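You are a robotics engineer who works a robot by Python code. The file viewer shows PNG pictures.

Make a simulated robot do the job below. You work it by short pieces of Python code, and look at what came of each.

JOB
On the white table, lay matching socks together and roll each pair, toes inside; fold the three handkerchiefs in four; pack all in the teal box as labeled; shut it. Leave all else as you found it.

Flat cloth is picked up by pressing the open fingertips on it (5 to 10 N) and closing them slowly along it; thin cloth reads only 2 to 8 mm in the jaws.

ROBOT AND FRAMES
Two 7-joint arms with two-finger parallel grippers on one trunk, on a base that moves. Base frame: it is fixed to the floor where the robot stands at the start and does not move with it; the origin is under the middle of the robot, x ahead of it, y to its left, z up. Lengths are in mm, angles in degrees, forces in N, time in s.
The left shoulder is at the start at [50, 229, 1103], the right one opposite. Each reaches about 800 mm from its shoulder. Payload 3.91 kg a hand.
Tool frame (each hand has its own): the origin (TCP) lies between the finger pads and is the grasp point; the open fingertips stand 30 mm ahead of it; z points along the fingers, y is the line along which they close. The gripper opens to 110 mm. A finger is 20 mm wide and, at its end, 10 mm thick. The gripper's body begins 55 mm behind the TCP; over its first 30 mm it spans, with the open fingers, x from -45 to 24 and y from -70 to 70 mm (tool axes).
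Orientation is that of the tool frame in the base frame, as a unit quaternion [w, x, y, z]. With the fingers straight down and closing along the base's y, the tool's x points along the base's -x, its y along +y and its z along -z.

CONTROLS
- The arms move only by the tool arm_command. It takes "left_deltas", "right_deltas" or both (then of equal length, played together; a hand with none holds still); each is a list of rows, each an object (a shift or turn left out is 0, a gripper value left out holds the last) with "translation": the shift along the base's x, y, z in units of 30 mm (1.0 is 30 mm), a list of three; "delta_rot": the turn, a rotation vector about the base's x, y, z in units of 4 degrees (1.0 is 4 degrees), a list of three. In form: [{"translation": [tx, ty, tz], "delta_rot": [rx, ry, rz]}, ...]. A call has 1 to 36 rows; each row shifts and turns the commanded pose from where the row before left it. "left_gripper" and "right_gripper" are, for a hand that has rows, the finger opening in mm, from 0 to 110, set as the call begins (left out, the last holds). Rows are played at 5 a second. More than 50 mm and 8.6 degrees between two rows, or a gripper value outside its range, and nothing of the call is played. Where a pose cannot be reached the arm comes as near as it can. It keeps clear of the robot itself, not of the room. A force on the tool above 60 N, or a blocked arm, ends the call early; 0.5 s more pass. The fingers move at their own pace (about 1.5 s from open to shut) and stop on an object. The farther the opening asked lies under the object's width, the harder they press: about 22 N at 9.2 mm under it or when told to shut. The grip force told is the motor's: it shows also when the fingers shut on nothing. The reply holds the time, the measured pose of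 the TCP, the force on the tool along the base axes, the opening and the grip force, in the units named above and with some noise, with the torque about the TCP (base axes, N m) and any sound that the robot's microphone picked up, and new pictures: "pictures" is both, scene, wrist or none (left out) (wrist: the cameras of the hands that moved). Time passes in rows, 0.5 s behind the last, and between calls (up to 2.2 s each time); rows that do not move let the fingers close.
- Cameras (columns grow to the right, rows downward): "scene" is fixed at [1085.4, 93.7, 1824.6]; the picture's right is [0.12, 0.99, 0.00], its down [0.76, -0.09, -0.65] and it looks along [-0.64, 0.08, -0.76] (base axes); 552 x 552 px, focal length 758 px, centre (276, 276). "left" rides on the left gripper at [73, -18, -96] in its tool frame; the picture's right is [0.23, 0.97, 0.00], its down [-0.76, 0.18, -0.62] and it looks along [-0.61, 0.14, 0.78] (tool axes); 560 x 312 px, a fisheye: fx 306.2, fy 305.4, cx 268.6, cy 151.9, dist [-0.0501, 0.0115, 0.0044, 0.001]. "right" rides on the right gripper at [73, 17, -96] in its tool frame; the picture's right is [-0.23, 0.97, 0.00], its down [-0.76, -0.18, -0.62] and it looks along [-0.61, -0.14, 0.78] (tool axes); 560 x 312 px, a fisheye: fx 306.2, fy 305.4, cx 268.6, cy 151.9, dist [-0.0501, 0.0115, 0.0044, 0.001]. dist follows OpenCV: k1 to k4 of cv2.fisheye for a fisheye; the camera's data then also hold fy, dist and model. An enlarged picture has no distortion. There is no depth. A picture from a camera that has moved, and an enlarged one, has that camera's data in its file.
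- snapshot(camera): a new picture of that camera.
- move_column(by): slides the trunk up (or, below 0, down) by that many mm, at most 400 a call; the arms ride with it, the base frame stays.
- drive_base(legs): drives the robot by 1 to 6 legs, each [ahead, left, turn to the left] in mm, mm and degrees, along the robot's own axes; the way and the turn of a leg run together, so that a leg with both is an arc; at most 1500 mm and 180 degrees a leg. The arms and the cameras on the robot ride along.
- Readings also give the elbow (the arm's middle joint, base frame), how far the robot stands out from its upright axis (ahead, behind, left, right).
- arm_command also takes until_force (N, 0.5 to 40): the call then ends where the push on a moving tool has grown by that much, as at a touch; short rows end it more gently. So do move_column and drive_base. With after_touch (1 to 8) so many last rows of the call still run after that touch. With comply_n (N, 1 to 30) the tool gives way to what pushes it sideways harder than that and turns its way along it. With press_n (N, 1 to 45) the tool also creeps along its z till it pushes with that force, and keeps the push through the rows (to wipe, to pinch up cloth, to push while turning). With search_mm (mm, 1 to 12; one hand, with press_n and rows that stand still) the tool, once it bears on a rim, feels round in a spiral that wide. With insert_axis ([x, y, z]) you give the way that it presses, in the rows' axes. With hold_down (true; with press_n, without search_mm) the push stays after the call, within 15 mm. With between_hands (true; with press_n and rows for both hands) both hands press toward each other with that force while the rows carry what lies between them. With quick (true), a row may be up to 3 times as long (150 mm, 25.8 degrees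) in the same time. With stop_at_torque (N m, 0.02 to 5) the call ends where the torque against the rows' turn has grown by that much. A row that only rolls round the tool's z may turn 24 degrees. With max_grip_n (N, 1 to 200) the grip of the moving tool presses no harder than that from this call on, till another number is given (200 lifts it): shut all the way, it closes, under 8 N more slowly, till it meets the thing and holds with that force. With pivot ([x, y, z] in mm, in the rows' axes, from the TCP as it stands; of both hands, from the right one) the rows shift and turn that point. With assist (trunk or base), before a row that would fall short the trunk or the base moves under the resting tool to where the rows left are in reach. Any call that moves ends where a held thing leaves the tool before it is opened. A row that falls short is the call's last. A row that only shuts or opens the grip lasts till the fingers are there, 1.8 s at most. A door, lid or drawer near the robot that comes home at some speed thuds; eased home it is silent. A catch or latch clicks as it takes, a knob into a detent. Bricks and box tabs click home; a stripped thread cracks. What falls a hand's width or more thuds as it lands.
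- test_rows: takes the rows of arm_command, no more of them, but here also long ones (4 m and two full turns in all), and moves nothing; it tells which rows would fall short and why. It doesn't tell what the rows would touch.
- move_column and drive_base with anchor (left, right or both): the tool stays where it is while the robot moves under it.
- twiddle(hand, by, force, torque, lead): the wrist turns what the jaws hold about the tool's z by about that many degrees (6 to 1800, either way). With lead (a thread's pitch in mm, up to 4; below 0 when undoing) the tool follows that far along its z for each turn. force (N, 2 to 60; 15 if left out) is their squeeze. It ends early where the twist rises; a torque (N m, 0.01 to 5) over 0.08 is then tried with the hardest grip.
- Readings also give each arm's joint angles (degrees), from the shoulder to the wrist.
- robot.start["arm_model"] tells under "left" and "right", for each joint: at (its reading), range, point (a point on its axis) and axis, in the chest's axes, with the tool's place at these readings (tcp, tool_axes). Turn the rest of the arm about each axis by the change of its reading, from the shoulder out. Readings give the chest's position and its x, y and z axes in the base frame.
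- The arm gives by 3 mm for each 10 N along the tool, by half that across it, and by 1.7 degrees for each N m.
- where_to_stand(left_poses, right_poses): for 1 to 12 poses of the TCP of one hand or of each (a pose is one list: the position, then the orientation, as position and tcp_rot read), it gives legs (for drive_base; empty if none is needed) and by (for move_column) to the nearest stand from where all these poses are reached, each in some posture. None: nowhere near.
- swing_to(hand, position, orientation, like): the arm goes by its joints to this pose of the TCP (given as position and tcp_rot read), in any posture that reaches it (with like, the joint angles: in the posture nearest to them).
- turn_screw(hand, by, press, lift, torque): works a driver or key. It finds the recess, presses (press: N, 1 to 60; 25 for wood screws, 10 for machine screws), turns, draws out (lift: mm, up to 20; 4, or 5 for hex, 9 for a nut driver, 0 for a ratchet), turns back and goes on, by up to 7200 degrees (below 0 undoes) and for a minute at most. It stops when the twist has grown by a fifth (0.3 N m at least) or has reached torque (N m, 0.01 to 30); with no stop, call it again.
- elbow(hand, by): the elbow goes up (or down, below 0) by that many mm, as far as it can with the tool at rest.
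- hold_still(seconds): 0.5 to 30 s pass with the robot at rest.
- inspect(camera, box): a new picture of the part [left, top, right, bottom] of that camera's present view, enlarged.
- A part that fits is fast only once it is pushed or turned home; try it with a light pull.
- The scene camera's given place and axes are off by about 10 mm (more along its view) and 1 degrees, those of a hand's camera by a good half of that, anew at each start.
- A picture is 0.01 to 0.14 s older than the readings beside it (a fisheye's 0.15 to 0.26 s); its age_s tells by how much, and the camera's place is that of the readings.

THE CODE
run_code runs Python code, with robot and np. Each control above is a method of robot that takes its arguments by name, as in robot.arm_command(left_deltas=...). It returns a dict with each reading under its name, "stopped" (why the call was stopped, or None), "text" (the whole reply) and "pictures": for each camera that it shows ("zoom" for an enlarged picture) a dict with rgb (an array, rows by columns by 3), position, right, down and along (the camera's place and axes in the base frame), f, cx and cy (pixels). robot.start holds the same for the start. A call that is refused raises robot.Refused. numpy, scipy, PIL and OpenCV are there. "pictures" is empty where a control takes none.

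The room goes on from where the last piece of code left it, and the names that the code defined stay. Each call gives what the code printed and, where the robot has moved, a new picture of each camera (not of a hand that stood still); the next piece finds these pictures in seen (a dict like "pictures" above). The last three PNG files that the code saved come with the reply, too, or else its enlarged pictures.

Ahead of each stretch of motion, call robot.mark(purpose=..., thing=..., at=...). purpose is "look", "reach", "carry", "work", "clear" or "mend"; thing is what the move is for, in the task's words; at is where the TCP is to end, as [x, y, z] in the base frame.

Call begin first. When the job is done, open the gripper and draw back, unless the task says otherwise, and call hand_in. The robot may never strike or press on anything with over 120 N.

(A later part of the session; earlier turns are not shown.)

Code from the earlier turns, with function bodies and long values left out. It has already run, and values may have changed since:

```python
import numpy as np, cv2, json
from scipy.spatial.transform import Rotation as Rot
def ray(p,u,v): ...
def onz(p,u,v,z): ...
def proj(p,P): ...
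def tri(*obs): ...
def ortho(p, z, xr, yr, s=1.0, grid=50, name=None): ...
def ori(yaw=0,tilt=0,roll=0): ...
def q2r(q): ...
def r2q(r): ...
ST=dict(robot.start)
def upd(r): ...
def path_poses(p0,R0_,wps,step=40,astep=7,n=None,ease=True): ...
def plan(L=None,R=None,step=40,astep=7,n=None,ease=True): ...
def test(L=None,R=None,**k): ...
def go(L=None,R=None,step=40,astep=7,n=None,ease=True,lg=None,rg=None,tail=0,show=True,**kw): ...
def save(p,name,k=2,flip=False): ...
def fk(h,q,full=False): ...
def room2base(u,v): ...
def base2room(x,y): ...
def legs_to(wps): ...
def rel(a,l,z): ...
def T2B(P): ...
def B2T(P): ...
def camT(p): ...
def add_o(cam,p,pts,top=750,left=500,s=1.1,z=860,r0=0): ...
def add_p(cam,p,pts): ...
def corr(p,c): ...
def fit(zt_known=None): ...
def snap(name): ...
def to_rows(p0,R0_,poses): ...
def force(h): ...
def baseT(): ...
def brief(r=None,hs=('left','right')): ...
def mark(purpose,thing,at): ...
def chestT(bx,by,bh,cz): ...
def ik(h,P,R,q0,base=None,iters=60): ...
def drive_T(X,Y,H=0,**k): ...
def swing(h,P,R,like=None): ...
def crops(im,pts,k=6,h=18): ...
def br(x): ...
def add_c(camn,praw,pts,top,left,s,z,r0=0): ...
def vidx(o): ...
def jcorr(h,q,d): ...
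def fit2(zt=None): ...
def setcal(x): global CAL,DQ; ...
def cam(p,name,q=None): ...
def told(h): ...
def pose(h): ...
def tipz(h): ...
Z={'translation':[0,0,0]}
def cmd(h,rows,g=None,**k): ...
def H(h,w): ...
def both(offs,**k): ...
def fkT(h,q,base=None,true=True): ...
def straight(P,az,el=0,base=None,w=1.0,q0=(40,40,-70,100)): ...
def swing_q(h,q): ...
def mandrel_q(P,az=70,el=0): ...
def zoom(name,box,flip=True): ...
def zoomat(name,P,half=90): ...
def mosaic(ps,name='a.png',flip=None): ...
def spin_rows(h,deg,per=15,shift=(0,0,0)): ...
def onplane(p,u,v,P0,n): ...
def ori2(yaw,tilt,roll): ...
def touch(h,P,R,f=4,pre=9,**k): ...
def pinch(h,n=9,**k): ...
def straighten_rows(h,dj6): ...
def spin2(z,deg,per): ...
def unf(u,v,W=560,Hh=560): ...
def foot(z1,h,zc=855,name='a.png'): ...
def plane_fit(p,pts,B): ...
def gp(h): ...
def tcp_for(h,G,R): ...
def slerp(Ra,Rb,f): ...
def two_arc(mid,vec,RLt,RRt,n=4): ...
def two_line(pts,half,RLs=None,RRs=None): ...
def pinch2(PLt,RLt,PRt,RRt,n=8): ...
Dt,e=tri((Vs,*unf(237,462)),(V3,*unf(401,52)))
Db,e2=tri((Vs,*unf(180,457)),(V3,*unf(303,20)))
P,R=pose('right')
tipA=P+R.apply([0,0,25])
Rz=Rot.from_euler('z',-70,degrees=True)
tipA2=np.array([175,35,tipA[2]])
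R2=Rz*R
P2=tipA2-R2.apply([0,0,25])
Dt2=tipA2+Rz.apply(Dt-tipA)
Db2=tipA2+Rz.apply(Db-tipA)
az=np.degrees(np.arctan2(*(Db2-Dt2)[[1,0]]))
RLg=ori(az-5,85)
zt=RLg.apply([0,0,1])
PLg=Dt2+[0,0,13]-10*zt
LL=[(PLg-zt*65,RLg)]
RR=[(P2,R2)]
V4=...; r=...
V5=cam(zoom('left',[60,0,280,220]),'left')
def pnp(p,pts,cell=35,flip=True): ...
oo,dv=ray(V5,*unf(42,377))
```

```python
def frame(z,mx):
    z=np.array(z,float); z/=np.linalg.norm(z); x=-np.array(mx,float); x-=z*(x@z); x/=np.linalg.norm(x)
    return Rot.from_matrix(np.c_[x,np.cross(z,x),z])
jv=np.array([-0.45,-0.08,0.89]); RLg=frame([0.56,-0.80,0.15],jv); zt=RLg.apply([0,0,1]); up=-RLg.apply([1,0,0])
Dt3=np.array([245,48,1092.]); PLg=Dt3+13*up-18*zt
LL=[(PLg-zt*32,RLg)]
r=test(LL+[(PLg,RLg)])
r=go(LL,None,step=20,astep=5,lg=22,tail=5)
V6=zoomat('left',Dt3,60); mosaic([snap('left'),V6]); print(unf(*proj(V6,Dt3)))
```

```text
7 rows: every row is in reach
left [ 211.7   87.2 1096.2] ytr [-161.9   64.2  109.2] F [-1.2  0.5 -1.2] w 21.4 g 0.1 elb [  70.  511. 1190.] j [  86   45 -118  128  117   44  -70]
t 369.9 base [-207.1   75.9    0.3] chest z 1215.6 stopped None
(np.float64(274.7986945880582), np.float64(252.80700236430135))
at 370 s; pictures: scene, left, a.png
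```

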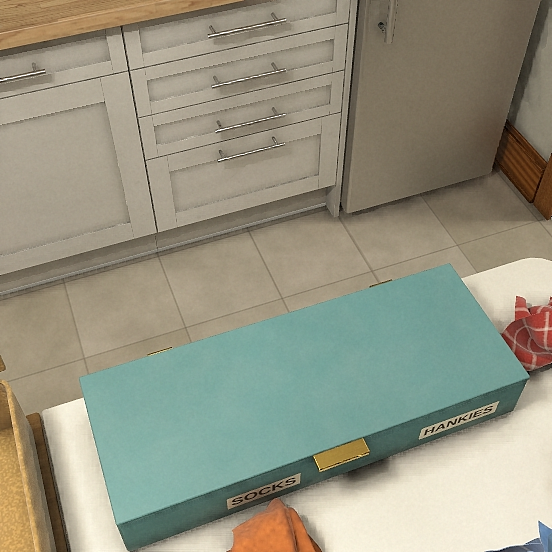

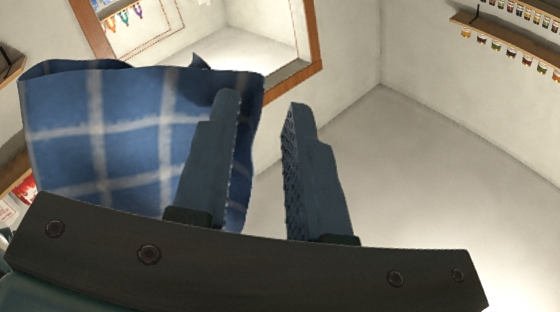

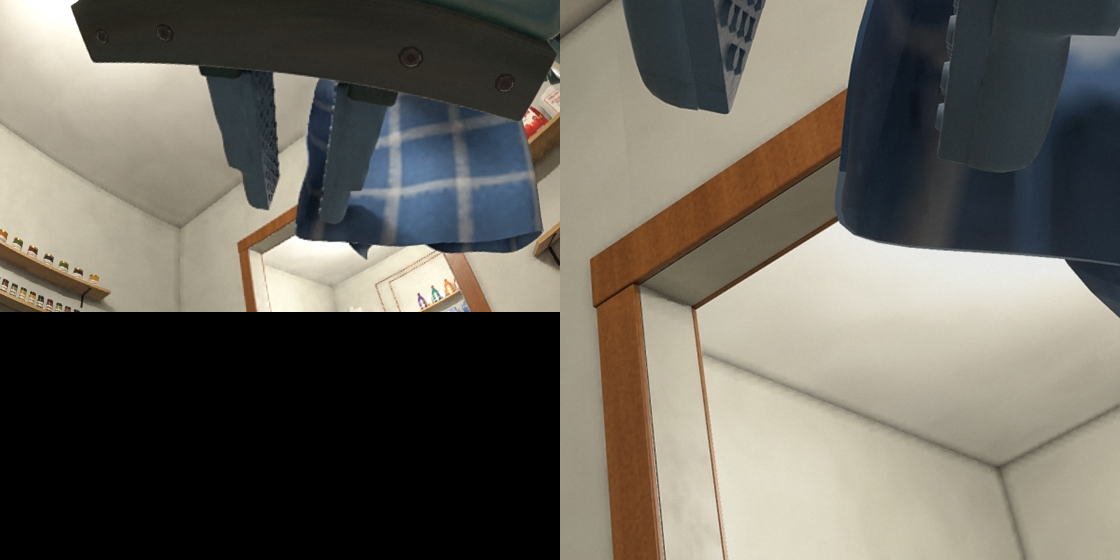

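```python
def bright(p,g=0.55):
    q=dict(p); q['rgb']=(255*(p['rgb']/255.)**g).astype(np.uint8); return q
V7=zoomat('left',Dt3+[0,0,6],30)
mosaic([bright(V7),bright(dict(rgb=cv2.resize(V4['rgb'][130:330,130:330],(560,560),interpolation=cv2.INTER_CUBIC)))])
print(tri((V4,*unf(315,366)),(V6,*unf(283,172))), tri((V4,*unf(322,372)),(V6,*unf(281,224))))
```

```text
(array([ 231.1,   65.7, 1087.7]), [0.4, 0.4]) (array([ 239.2,   54.2, 1090.3]), [0.6, 0.6])
at 370 s; pictures: a.png
```

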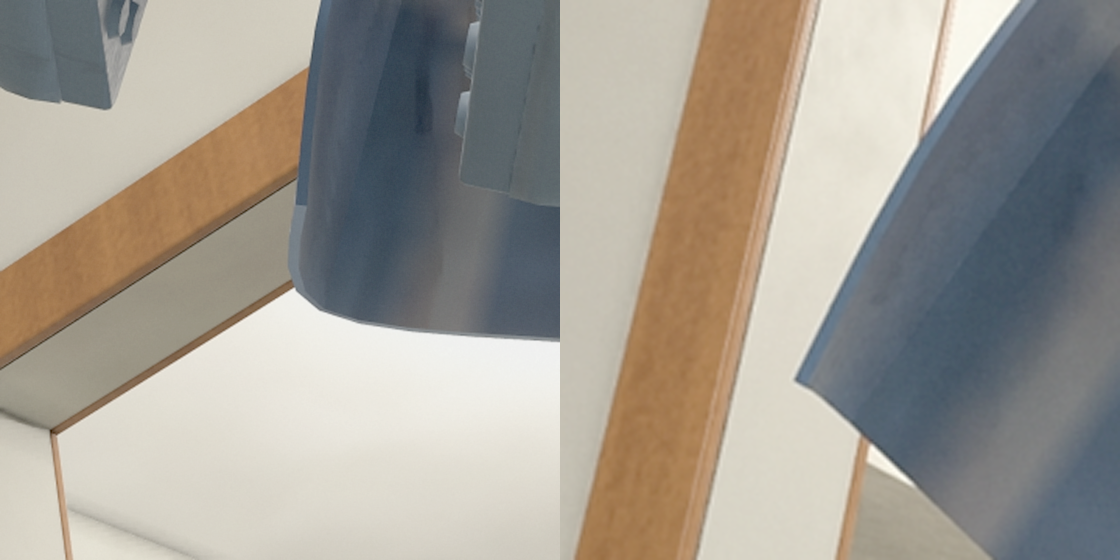

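```python
Dt4=np.array([231.1,65.7,1087.7]); PL,RL=pose('left'); loc=RL.inv().apply(Dt4-PL); print(loc)
Pg=Dt4-RL.apply([13,0,15]); mark('mend','blue handkerchief',Pg)
r=go([(Pg,RL)],None,step=8,tail=2); V8=zoomat('left',Dt4,60)
r=cmd('left',[Z]*2,g=0); brief(hs=['left'])
mosaic([bright(V8),bright(zoomat('left',Dt4,60)),snap('left')])
```

```text
[12.7 -2.2 27.3]
left [ 217.5   76.  1097.6] ytr [-161.9   64.2  109.2] F [-1.1  0.5 -1.2] w 21.4 g 0.1 elb [  79.  501. 1189.] j [  86   43 -117  126  119   44  -71]
t 371.0 base [-207.1   75.9    0.3] chest z 1215.6 stopped None
left [ 217.5   76.1 1097.6] ytr [-161.9   64.2  109.2] F [-1.2  0.6 -1.1] w 1.9 g 22.0 elb [  79.  501. 1189.] j [  86   43 -117  126  119   44  -71]
t 372.0 base [-207.1   75.9    0.3] chest z 1215.6 stopped None
at 372 s; pictures: scene, left, a.png
```

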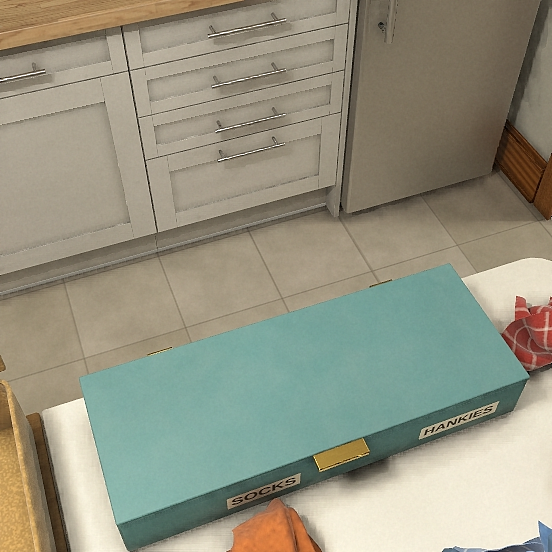

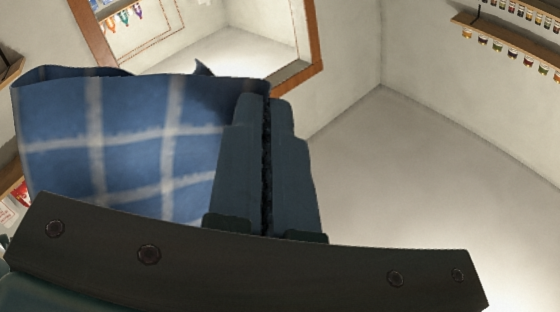

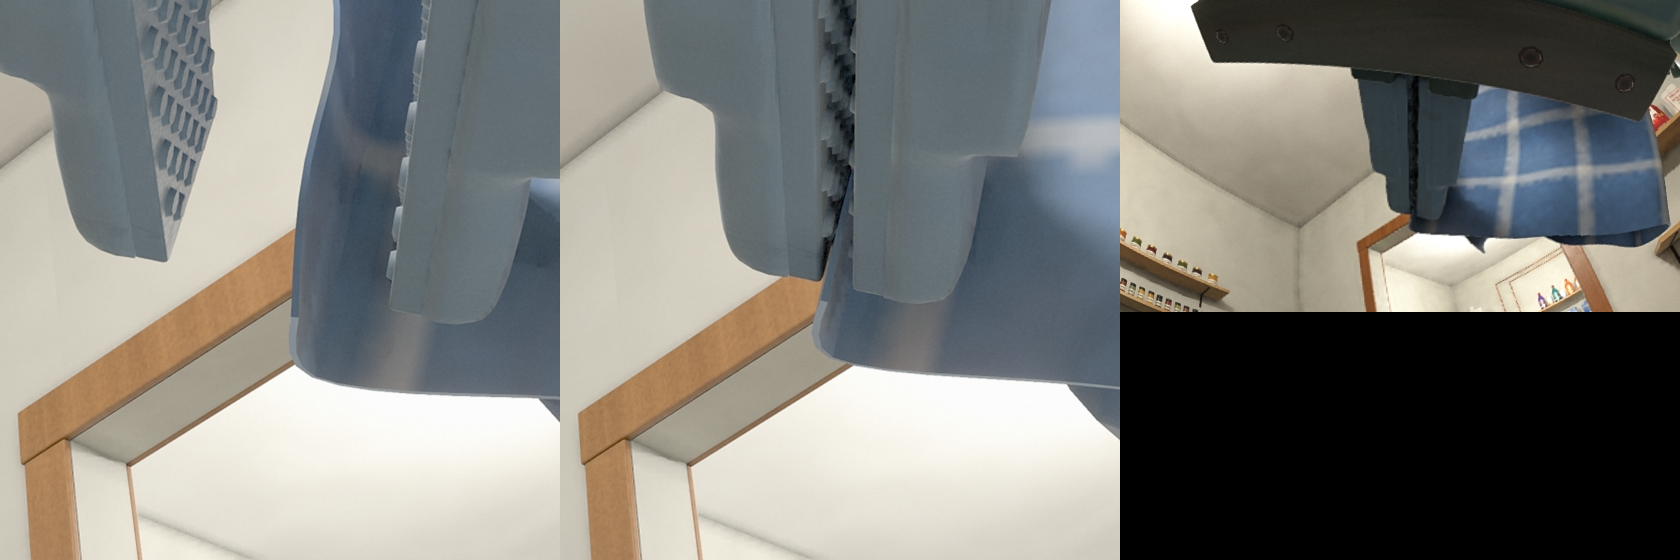

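```python
GO={'left':np.array([0,0,22.]),'right':np.array([0,0,25.])}
print(gp('left'),gp('right'),np.linalg.norm(gp('left')-gp('right')))
LL,RR=two_arc([210,115,1180],[0,160,85],ori(-90,0),ori(70,45),n=5)
r=test(LL,RR,step=25,astep=6)
```

```text
[ 230.1   58.4 1100.7] [ 172.3   39.6 1268.7] 178.68321175249122
20 rows: left hand would fall short: row 9, 10, 11, 12, 13, 14 (row 9: joint 3, 5 at its end (1 is at the shoulder); short by 16.0 mm and 5.0 degrees; another posture of the arm reaches the last pose; with assist the robot looks for a place from which the rows are in reach)
at 372 s; pictures: scene
```

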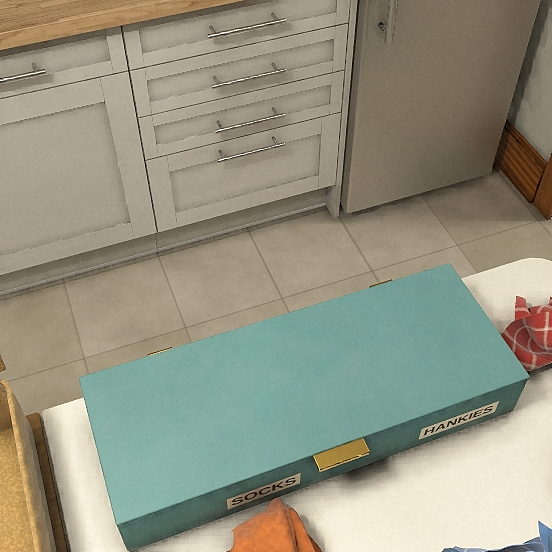

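```python
def jpath(h,P,R,seed,n=6):
    q1,e,el=ik(h,P,R,seed); q0=np.array(ST[h+'_joint angles']); print(h,q1.round(),round(e,1))
    out=[fkT(h,q0+(q1-q0)*f)[:2] for f in np.linspace(0,1,n+1)[1:]]
    out[-1]=(np.array(P,float),R); return out
LJ=jpath('left',[210,195,1240],ori(-90,5),[100,50,-80,110,115,-95,-25],n=8)
LL=[];RR=[]; gl0,gr0=gp('left'),gp('right'); Rr0=pose('right')[1]
Lp,Rp=two_arc([210,115,1178],[0,160,80],ori(-90,5),ori(70,45),n=8)
for (pj,Rj),(pl_,Rl_),rr in zip(LJ,Lp,Rp):
    g=pl_+Rl_.apply(GO['left']); LL.append((tcp_for('left',g,Rj),Rj)); RR.append(rr)
r=test(LL,RR,step=25,astep=6)
```

```text
left [ 112.   34.  -79.   97.  114. -105.  -21.] 0.0
22 rows: every row is in reach
at 372 s; pictures: scene
```

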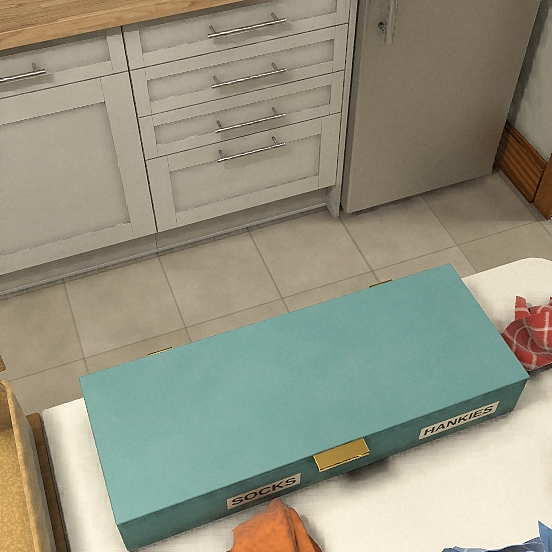

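```python
mark('mend','blue handkerchief',LL[-1][0])
r=go(LL,RR,step=25,astep=6)
r=cmd('right',[Z]*1,g=30)
PR,RR_=pose('right')
R2_=[(PR-RR_.apply([0,0,35]),RR_),([190,-75,1090],ori(85,55))]; L2_=[([210,190,1275],ori(-90,0))]
r=test(L2_,R2_)
r=go(L2_,R2_,step=25,rg=100,tail=8)
W1=zoomat('right',[210,170,1080],140); mosaic([W1,snap('left')])
```

```text
left [ 209.2  192.  1241.2] ytr [-90.1   6.8  -0. ] F [ 0.3 -4.  -2.6] w 1.9 g 22.3 elb [  -3.  423. 1453.] j [ 150   26 -130   97  -35   78  136]
right [ 207.2   16.4 1160.8] ytr [71.5 47.5 -2.5] F [1.8 3.3 1.7] w 2.5 g 22.5 elb [  44. -389. 1248.] j [100  53 -86 124  98 -51   2]
t 376.9 base [-207.    75.9    0.3] chest z 1212.5 stopped None
6 rows: every row is in reach
left [ 209.5  190.1 1274.1] ytr [-90.    0.1  -0.2] F [ 0.1  0.2 -0.1] w 1.9 g 21.8 elb [   9.  410. 1452.] j [ 147   23 -123   90  -40   90  140]
right [ 192.5  -78.5 1086.2] ytr [84.4 53.4 -0.8] F [ 2.3 -0.7 -1.1] w 100.0 g 0.1 elb [ -38. -441. 1195.] j [ 80  71 -82 120 124 -51 -49]
t 382.2 base [-207.1   75.9    0.3] chest z 1212.4 stopped None
at 384 s; pictures: scene, right, left, a.png
```

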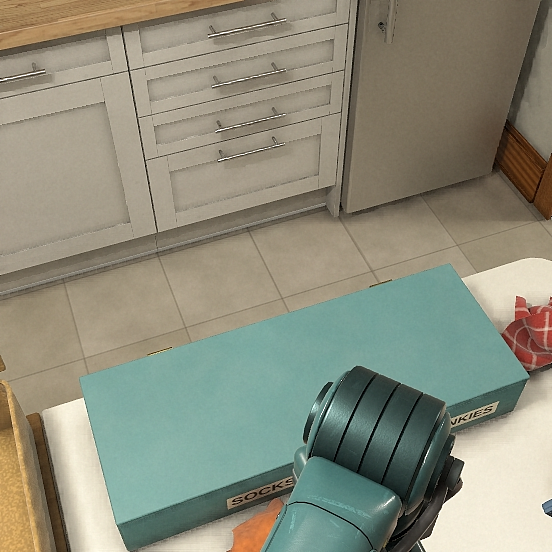

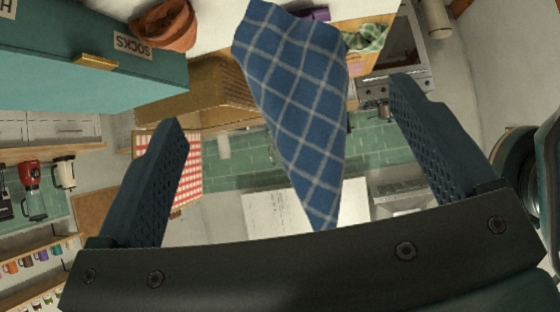

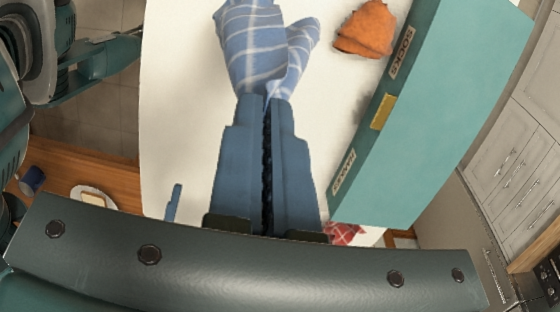

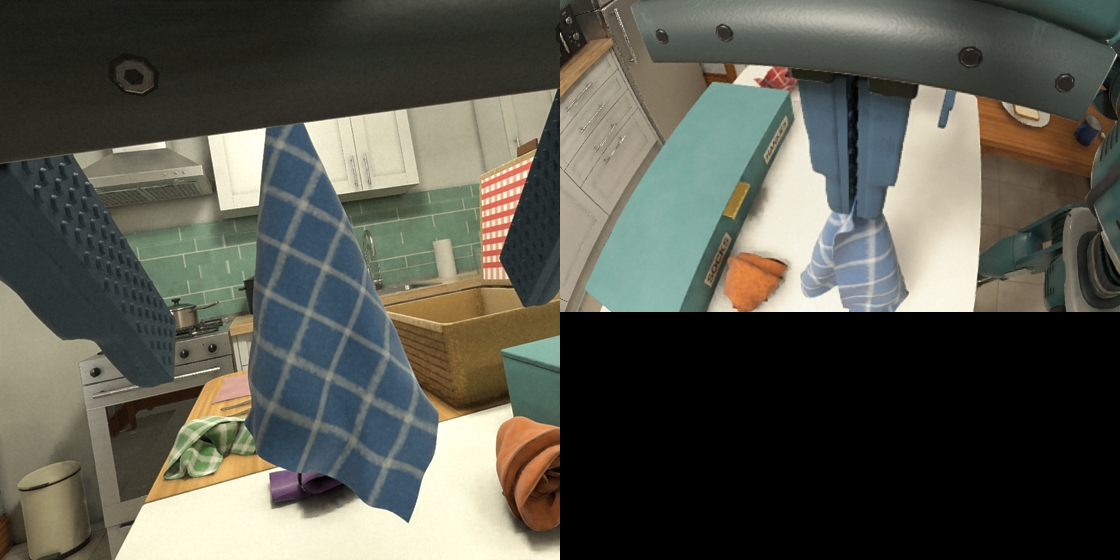

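```python
W2=cam(zoom('left',[195,0,335,140]),'left'); mosaic([W2])
for P in([210,190,1010],[260,190,1010],[210,240,1010],[210,140,1010]): print(P,np.round(unf(*proj(W2,P))),np.round(unf(*proj(W1,P))))
```

```text
[210, 190, 1010] [275. 498.] [321. 365.]
[260, 190, 1010] [120. 458.] [380. 352.]
[210, 240, 1010] [235. 689.] [313. 356.]
[210, 140, 1010] [308. 339.] [331. 377.]
at 386 s; pictures: a.png
```

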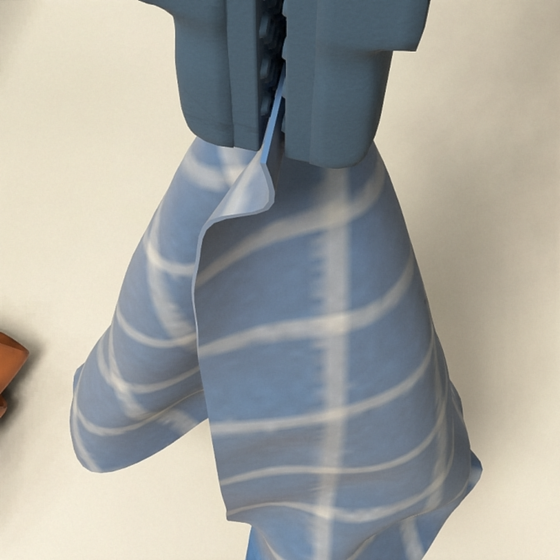

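```python
import inspect as _i
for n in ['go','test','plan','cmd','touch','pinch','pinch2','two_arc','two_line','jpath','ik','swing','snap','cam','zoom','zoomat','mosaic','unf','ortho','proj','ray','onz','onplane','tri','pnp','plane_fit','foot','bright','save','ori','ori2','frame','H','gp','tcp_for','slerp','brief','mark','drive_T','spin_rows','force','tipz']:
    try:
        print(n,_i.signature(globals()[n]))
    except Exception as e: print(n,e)
brief()
S=snap('scene'); save(S['rgb'],'s.png') if False else None
print(type(S), S.keys() if hasattr(S,'keys') else '')
```

```text
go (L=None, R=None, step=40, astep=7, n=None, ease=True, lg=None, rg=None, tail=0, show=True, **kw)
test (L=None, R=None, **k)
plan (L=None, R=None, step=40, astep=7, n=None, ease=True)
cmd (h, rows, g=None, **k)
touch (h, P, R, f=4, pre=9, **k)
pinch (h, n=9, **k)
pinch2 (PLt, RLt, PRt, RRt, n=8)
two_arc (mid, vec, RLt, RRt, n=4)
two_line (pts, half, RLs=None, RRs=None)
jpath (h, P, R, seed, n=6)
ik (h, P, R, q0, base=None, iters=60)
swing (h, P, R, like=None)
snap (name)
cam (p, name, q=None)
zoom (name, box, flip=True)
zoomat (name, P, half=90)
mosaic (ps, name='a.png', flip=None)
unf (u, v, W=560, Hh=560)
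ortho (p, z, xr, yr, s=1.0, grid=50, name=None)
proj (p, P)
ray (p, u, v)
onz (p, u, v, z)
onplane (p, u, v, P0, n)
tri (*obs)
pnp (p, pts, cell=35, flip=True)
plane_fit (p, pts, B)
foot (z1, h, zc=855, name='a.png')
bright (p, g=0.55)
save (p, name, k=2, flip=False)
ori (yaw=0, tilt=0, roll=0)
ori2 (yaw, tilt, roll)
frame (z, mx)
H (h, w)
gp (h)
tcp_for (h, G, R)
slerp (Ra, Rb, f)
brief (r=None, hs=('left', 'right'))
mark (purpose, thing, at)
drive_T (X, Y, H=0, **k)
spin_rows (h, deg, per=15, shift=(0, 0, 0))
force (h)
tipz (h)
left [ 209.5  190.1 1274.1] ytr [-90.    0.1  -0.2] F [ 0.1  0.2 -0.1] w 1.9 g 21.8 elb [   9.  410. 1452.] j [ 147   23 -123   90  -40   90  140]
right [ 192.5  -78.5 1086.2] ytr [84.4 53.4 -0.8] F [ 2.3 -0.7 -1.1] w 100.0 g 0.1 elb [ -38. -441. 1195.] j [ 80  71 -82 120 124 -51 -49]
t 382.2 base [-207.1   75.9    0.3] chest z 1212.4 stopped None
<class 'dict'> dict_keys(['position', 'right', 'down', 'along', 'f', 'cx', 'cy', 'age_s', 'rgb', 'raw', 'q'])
at 386 s; pictures: none, as the robot has not moved
```

```python
import dis
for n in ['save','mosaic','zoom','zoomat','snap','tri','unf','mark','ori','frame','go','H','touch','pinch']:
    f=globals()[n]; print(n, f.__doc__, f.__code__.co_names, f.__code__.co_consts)
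S=snap('scene'); W1=snap('right'); W2=snap('left')
save(S,'s.png',k=2); save(W1,'r.png',k=2,flip=True); save(W2,'l.png',k=2,flip=True)
```

```text
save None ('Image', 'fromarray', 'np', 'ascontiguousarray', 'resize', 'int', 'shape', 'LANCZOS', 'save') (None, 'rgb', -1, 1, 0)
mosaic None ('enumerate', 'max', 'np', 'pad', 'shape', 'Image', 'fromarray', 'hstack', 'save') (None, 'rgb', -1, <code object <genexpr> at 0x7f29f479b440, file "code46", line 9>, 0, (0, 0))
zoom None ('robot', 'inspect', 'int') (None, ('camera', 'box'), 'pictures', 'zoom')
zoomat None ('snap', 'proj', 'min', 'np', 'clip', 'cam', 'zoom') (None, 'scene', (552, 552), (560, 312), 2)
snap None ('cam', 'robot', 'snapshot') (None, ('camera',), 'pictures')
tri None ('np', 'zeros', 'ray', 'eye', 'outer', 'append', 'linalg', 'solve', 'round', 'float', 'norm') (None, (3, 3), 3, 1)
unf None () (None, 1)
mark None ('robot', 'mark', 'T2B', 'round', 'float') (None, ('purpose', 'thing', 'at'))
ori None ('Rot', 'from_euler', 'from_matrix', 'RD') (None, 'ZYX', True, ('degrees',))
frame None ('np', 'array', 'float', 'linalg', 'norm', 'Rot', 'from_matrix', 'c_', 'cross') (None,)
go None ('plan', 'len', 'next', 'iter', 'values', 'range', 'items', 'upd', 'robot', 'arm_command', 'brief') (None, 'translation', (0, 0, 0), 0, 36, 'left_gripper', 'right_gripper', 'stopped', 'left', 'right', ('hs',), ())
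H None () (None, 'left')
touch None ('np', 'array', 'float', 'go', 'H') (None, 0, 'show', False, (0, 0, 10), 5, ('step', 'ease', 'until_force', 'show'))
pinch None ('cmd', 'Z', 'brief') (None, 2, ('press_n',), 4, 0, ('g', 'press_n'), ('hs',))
at 386 s; pictures: s.png, r.png, l.png
```

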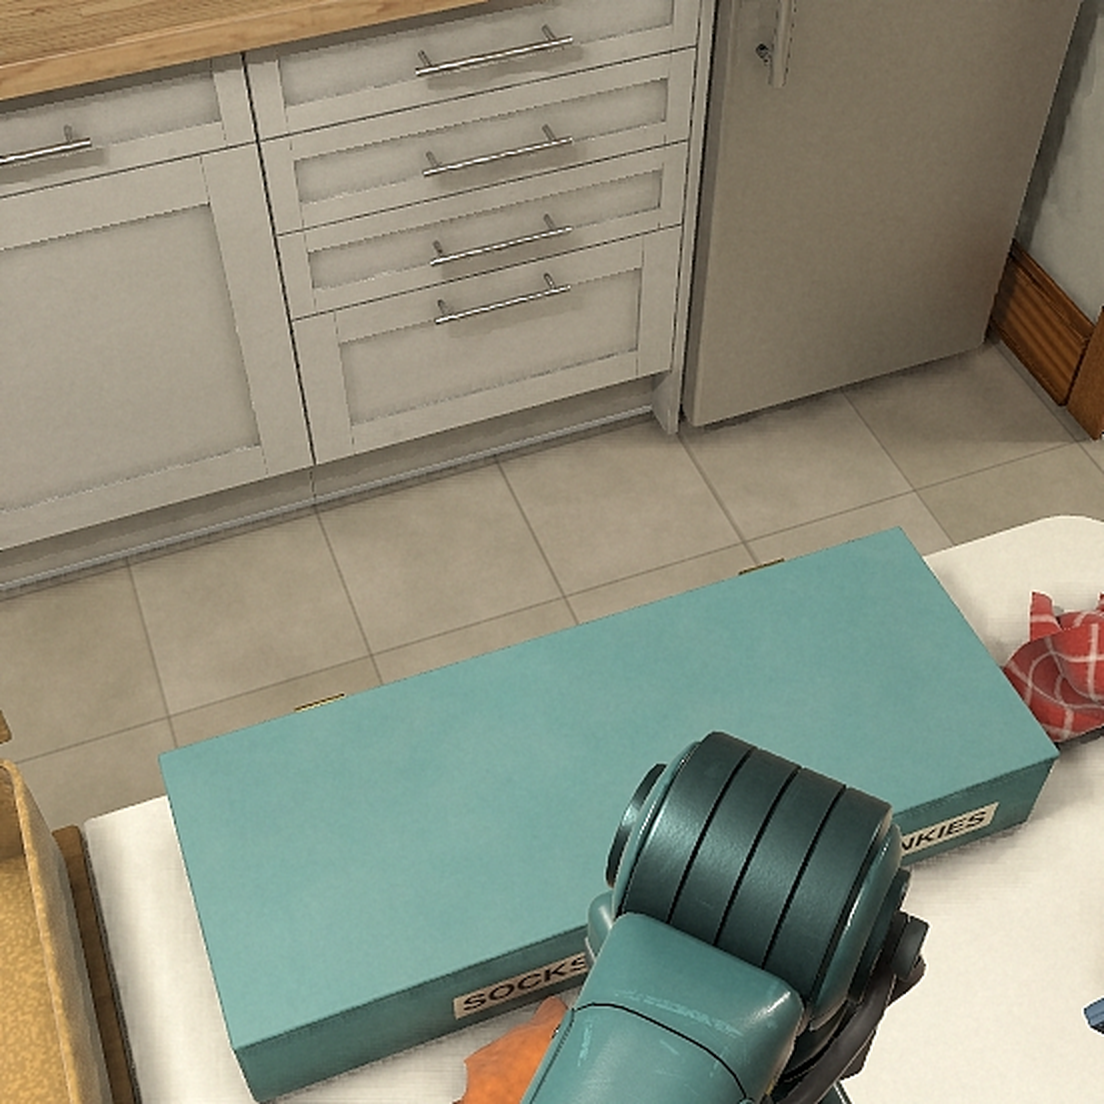

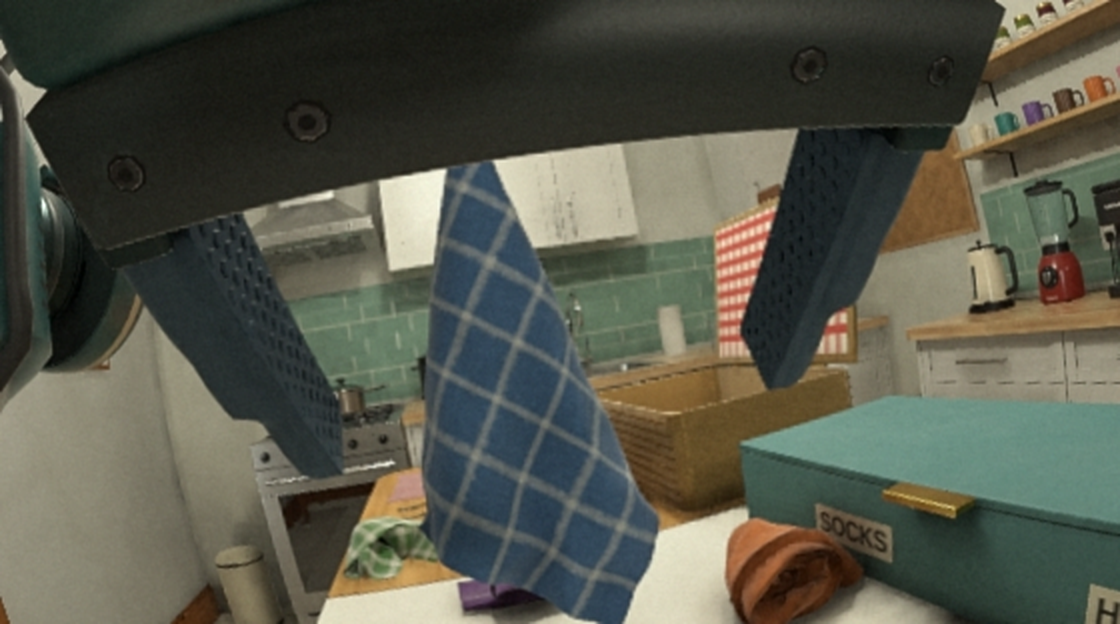

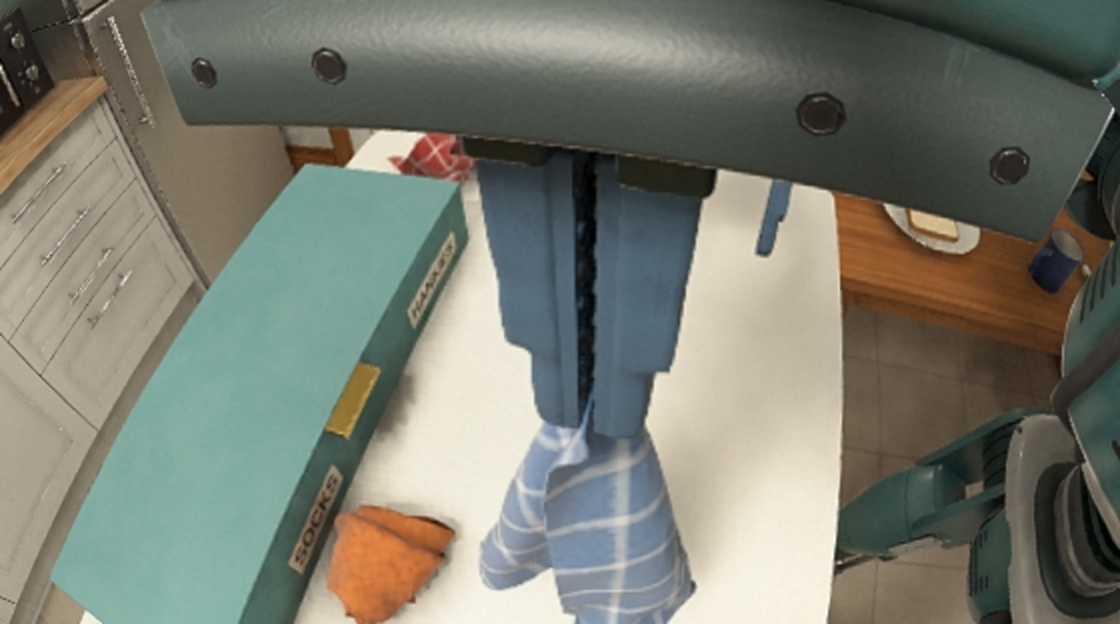

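```python
W1=zoomat('right',(215,195,1040),110); W2=zoomat('left',(215,195,1040),60)
mosaic([W1,W2],'a.png',flip=[True,True])
for h in ['left','right']:
    print(h,[ (round(j['range'][0]),round(j['range'][1])) for j in robot.start['arm_model'][h]['joints']] if 'joints' in robot.start['arm_model'][h] else robot.start['arm_model'][h].keys())
print(W1['position'],W2['position'])
```

```text
left dict_keys(['at', 'range', 'point', 'axis', 'slides', 'tcp', 'tool_axes'])
right dict_keys(['at', 'range', 'point', 'axis', 'slides', 'tcp', 'tool_axes'])
[ 166.8 -196.1 1085.1] [ 195.3  262.8 1369.5]
at 386 s; pictures: a.png
```

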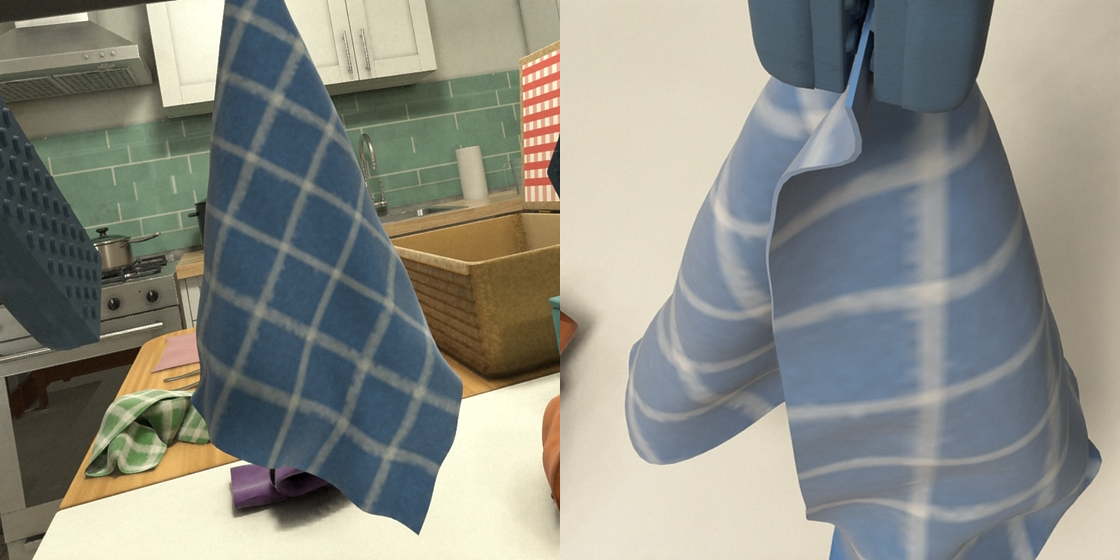

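```python
print(np.round(robot.start['arm_model']['left']['range']).tolist()); print(np.round(robot.start['arm_model']['right']['range']).tolist())
PL,RL=pose('left'); G=PL+RL.apply([0,0,22])
def sph(p,u,v,G,r):
    o=np.array(p['position']); d=ray(p,u,v)
    d=d[1] if isinstance(d,tuple) else d
    b=d@(o-G); c=(o-G)@(o-G)-r*r; t=-b+np.sqrt(b*b-c); return o+t*d
print(ray(W2,100,100))
for r in (240,250,258): print(r,sph(W2,*unf(246,519),G,r))
for (u,v) in [(216,185),(210,250),(214,330),(226,417),(240,470)]:
    print((u,v),[np.round(sph(W2,*unf(u,v),G,r)) for r in (40,80,120,160,200)])
q=ST['left']['joints'] if 'left' in ST and 'joints' in ST['left'] else None
print(type(ST), list(ST.keys()))
```

```text
[[-66.0, 170.0], [-23.0, 147.0], [-147.0, 147.0], [2.0, 144.0], [-164.0, 164.0], [-115.0, 115.0], [-172.0, 172.0]]
[[-66.0, 170.0], [-23.0, 147.0], [-147.0, 147.0], [2.0, 144.0], [-164.0, 164.0], [-115.0, 115.0], [-172.0, 172.0]]
(array([ 195.3,  262.8, 1369.5]), array([-0.1, -0.2, -1. ]))
240 [ 222.9  199.8 1012.7]
250 [ 223.6  198.  1002.6]
258 [224.3 196.6 994.6]
(216, 185) [array([ 221.,  197., 1215.]), array([ 228.,  181., 1175.]), array([ 234.,  165., 1137.]), array([ 241.,  149., 1101.]), array([ 247.,  134., 1064.])]
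(210, 250) [array([ 219.,  207., 1217.]), array([ 226.,  191., 1174.]), array([ 232.,  177., 1135.]), array([ 238.,  163., 1097.]), array([ 244.,  149., 1059.])]
(214, 330) [array([ 215.,  219., 1225.]), array([ 222.,  204., 1174.]), array([ 228.,  191., 1133.]), array([ 233.,  179., 1094.]), array([ 238.,  168., 1055.])]
code124:6: RuntimeWarning: invalid value encountered in sqrt
  b=d@(o-G); c=(o-G)@(o-G)-r*r; t=-b+np.sqrt(b*b-c); return o+t*d
(226, 417) [array([nan, nan, nan]), array([ 217.,  216., 1177.]), array([ 221.,  206., 1134.]), array([ 226.,  196., 1093.]), array([ 230.,  186., 1053.])]
(240, 470) [array([nan, nan, nan]), array([ 212.,  223., 1179.]), array([ 216.,  214., 1135.]), array([ 220.,  205., 1093.]), array([ 224.,  197., 1053.])]
<class 'dict'> ['stopped', 'text', 'time_s', 'left_position', 'left_tcp_rot', 'left_ft_force', 'left_wrist_torque', 'left_width', 'left_grasp_force', 'left_joint angles', 'left_elbow', 'right_position', 'right_tcp_rot', 'right_ft_force', 'right_wrist_torque', 'right_width', 'right_grasp_force', 'right_joint angles', 'right_elbow', 'trunk travel left (down, up)', 'robot x, y, heading', 'stands out', 'chest position', 'chest axes', 'pictures', 'arm_model', 'left_mean force', 'right_mean force', "left joints allow a turn about the tool's z of", "right joints allow a turn about the tool's z of", 'cut short', 'stopped in row 6 (left hand)', 'stopped in row 5 (right hand)', 'left hand out of reach, approached as far as the arm can', 'stopped in row 4 (left hand)', 'stopped in row 3 (right hand)', 'stopped in row 4 (right hand)']
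at 386 s; pictures: none, as the robot has not moved
```

```python
print(ST["left joints allow a turn about the tool's z of"])
q0=np.array(ST['left_joint angles'],float)
import traceback
try:
    r=ik('left',np.array([210,190,1274.]),ori(-130,0),q0); print(r)
except Exception: traceback.print_exc()
print(test(L=[((210,190,1274),ori(-135,0)),((210,190,1274),ori(-180,0))]))
print(test(L=[((210,190,1274),ori(-135,0)),((210,190,1274),ori(-180,0)),((210,200,1230),ori(-225,-20)),((210,200,1180),ori(-270,-45))]))
```

```text
[330.0, -50.0]
(array([ 141.5,   26. , -114.2,   89.8,  -45.2,   93.5,  104.7]), np.float64(0.013627993446627745), array([  25.9,  425.6, 1431.6]))
16 rows: every row is in reach
{'stopped': None, 'text': 'every row is in reach', 'every row is in reach': '', 'pictures': {}}
32 rows: every row is in reach
{'stopped': None, 'text': 'every row is in reach', 'every row is in reach': '', 'pictures': {}}
at 386 s; pictures: scene
```

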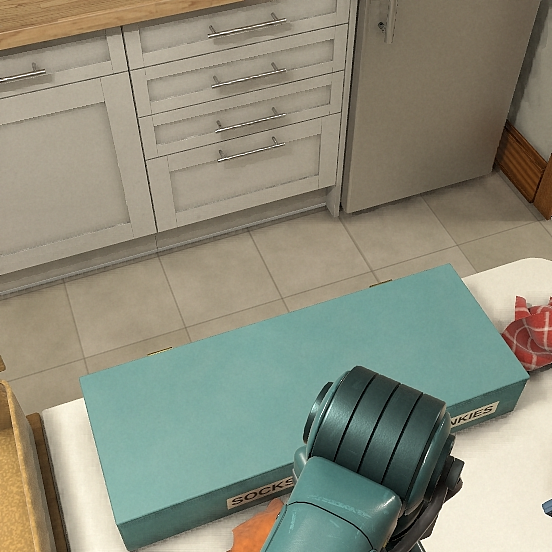

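```python
L=[((210,185,1280),ori(-140,0)),((210,180,1285),ori(-188,0))]
R=[((192,10,1050),ori(82,68))]
print(test(L=L,R=R)['text'])
mark('reach','blue handkerchief',(192,10,1050))
go(L=L,R=R,rg=60,tail=4)
W1=zoomat('right',(215,165,1040),80); W2=zoomat('left',(215,165,1040),60)
mosaic([W1,W2],'a.png',flip=[True,True])
```

```text
17 rows: every row is in reach
every row is in reach
left [ 209.8  180.8 1285. ] ytr [172.1  -1.2   1. ] F [-0.   0.3  0.1] w 1.9 g 21.9 elb [  48.  428. 1408.] j [ 134   27 -102   89  -52  100   52]
right [ 192.8    9.6 1049.6] ytr [82.8 67.5 -0.3] F [ 2.5 -1.2 -2. ] w 60.1 g 0.0 elb [   5. -414. 1153.] j [ 69  60 -84 121 124 -29 -54]
t 389.9 base [-207.1   75.9    0.3] chest z 1212.5 stopped None
at 391 s; pictures: scene, right, left, a.png
```

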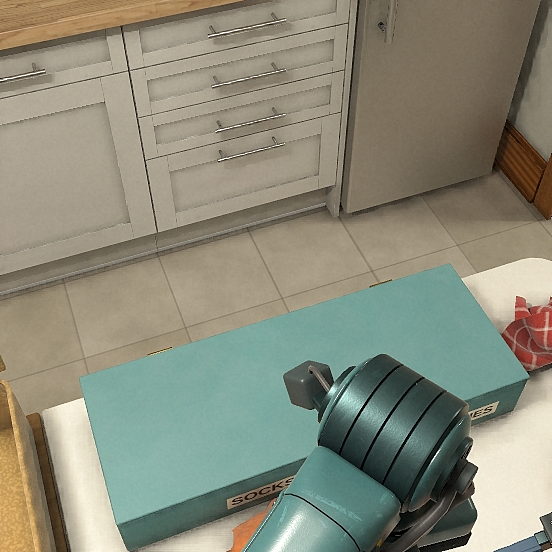

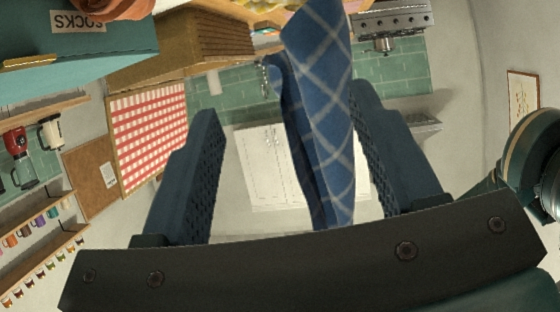

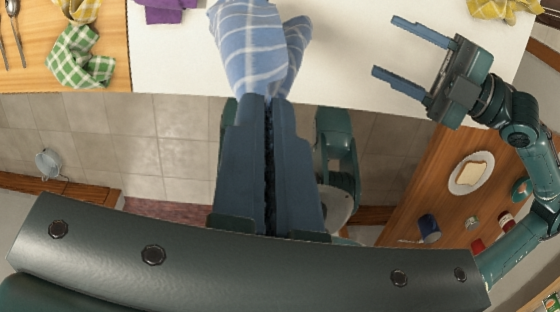

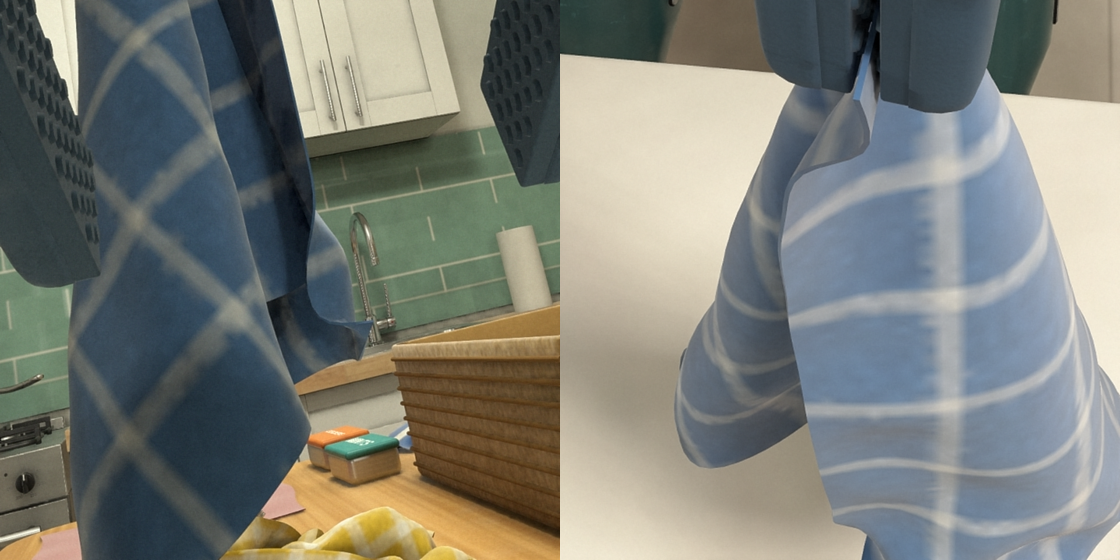

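```python
print(tri((W1,*unf(372,322)),(W2,*unf(273,521))))
# edge points: intersect W1 rays with W2 edge polyline
e2=[(232,185),(224,230),(228,300),(238,365),(247,415),(258,470),(273,521)]
import itertools
def edge3(p1,px,p2,poly):
    best=None
    pts=[np.array(poly[i])*(1-f)+np.array(poly[i+1])*f for i in range(len(poly)-1) for f in np.linspace(0,1,20)]
    for q in pts:
        r=tri((p1,*unf(*px)),(p2,*unf(*q)))
        e=max(r[1]) if hasattr(r[1],'__len__') else r[1]
        if best is None or e<best[0]: best=(e,np.round(r[0]),np.round(q))
    return best
for px in [(278,0),(300,110),(315,205),(308,260),(312,305),(330,322)]:
    print(px,edge3(W1,px,W2,e2))
W3=zoomat('right',(222,165,1025),35)
mosaic([W3],'a.png',flip=[True])
```

```text
(array([ 227.4,  161.3, 1016. ]), [6.2, 6.2])
(278, 0) (0.1, array([ 226.,  165., 1114.]), array([255., 456.]))
(300, 110) (0.1, array([ 226.,  164., 1079.]), array([264., 491.]))
(315, 205) (0.1, array([ 225.,  164., 1050.]), array([270., 510.]))
(308, 260) (0.1, array([ 219.,  162., 1035.]), array([266., 497.]))
(312, 305) (0.1, array([ 218.,  161., 1023.]), array([267., 502.]))
(330, 322) (0.4, array([ 222.,  163., 1018.]), array([273., 521.]))
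at 391 s; pictures: a.png
```

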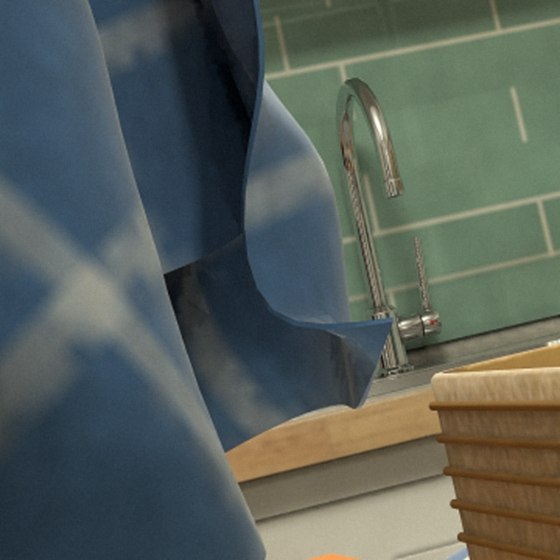

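```python
lobe=[(122,420),(125,452),(140,467),(165,464),(200,447),(245,425)]
for px in [(310,430),(290,370),(268,305),(265,495),(222,558)]:
    print(px,edge3(W1,px,W2,lobe))
for px in [(268,300),(305,283),(372,322),(362,358)]:
    print(px,[np.round(onplane(W1,*unf(*px),np.array([0,y,0.]),np.array([0,1.,0]))) for y in (160,180,200,220)])
for px in [(245,425),(200,447),(165,464),(140,467),(273,521),(300,528),(360,558)]:
    print(px,[np.round(onz(W2,*unf(*px),z)) for z in (980,1000,1020)])
```

```text
(310, 430) (0.0, array([205., 129., 995.]), array([169., 462.]))
(290, 370) (0.1, array([ 201.,  117., 1010.]), array([123., 430.]))
(268, 305) (0.0, array([ 204.,  147., 1025.]), array([221., 437.]))
(265, 495) (0.1, array([194., 142., 982.]), array([221., 437.]))
(222, 558) (2.7, array([185., 148., 970.]), array([245., 425.]))
(268, 300) [array([ 206.,  160., 1027.]), array([ 209.,  180., 1027.]), array([ 212.,  200., 1028.]), array([ 215.,  220., 1028.])]
(305, 283) [array([ 217.,  160., 1029.]), array([ 221.,  180., 1030.]), array([ 225.,  200., 1031.]), array([ 229.,  220., 1031.])]
(372, 322) [array([ 233.,  160., 1015.]), array([ 239.,  180., 1015.]), array([ 244.,  200., 1014.]), array([ 249.,  220., 1014.])]
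(362, 358) [array([ 229.,  160., 1006.]), array([ 233.,  180., 1005.]), array([ 238.,  200., 1004.]), array([ 243.,  220., 1003.])]
(245, 425) [array([190., 149., 980.]), array([ 194.,  151., 1000.]), array([ 199.,  153., 1020.])]
(200, 447) [array([197., 136., 980.]), array([ 201.,  138., 1000.]), array([ 206.,  141., 1020.])]
(165, 464) [array([203., 126., 980.]), array([ 207.,  129., 1000.]), array([ 211.,  132., 1020.])]
(140, 467) [array([204., 119., 980.]), array([ 208.,  122., 1000.]), array([ 212.,  126., 1020.])]
(273, 521) [array([215., 160., 980.]), array([ 219.,  162., 1000.]), array([ 222.,  163., 1020.])]
(300, 528) [array([216., 168., 980.]), array([ 220.,  169., 1000.]), array([ 223.,  170., 1020.])]
(360, 558) [array([223., 186., 980.]), array([ 225.,  186., 1000.]), array([ 228.,  187., 1020.])]
at 391 s; pictures: none, as the robot has not moved
```

```python
Rr=ori(90,80)
tip=np.array([226,140,1030.]); P=tip-Rr.apply([0,0,30])
R=[((222,60,1040),ori(88,76)),(P,Rr)]
print(test(R=R)['text'])
mark('reach','blue handkerchief',P)
go(R=R,rg=24,step=25,tail=2)
W1=zoomat('right',(222,165,1030),60); W2=zoomat('left',(215,155,1030),40)
mosaic([W1,W2],'a.png',flip=[True,True])
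```

```text
4 rows: every row is in reach
every row is in reach
right [ 226.6  109.8 1033.5] ytr [89.1 79.8  0.5] F [ 2.6 -1.3 -2.7] w 23.9 g 0.1 elb [  63. -329. 1079.] j [ 58  38 -75 102 135 -32 -73]
t 392.8 base [-207.1   75.9    0.3] chest z 1212.1 stopped None
at 393 s; pictures: scene, right, a.png
```

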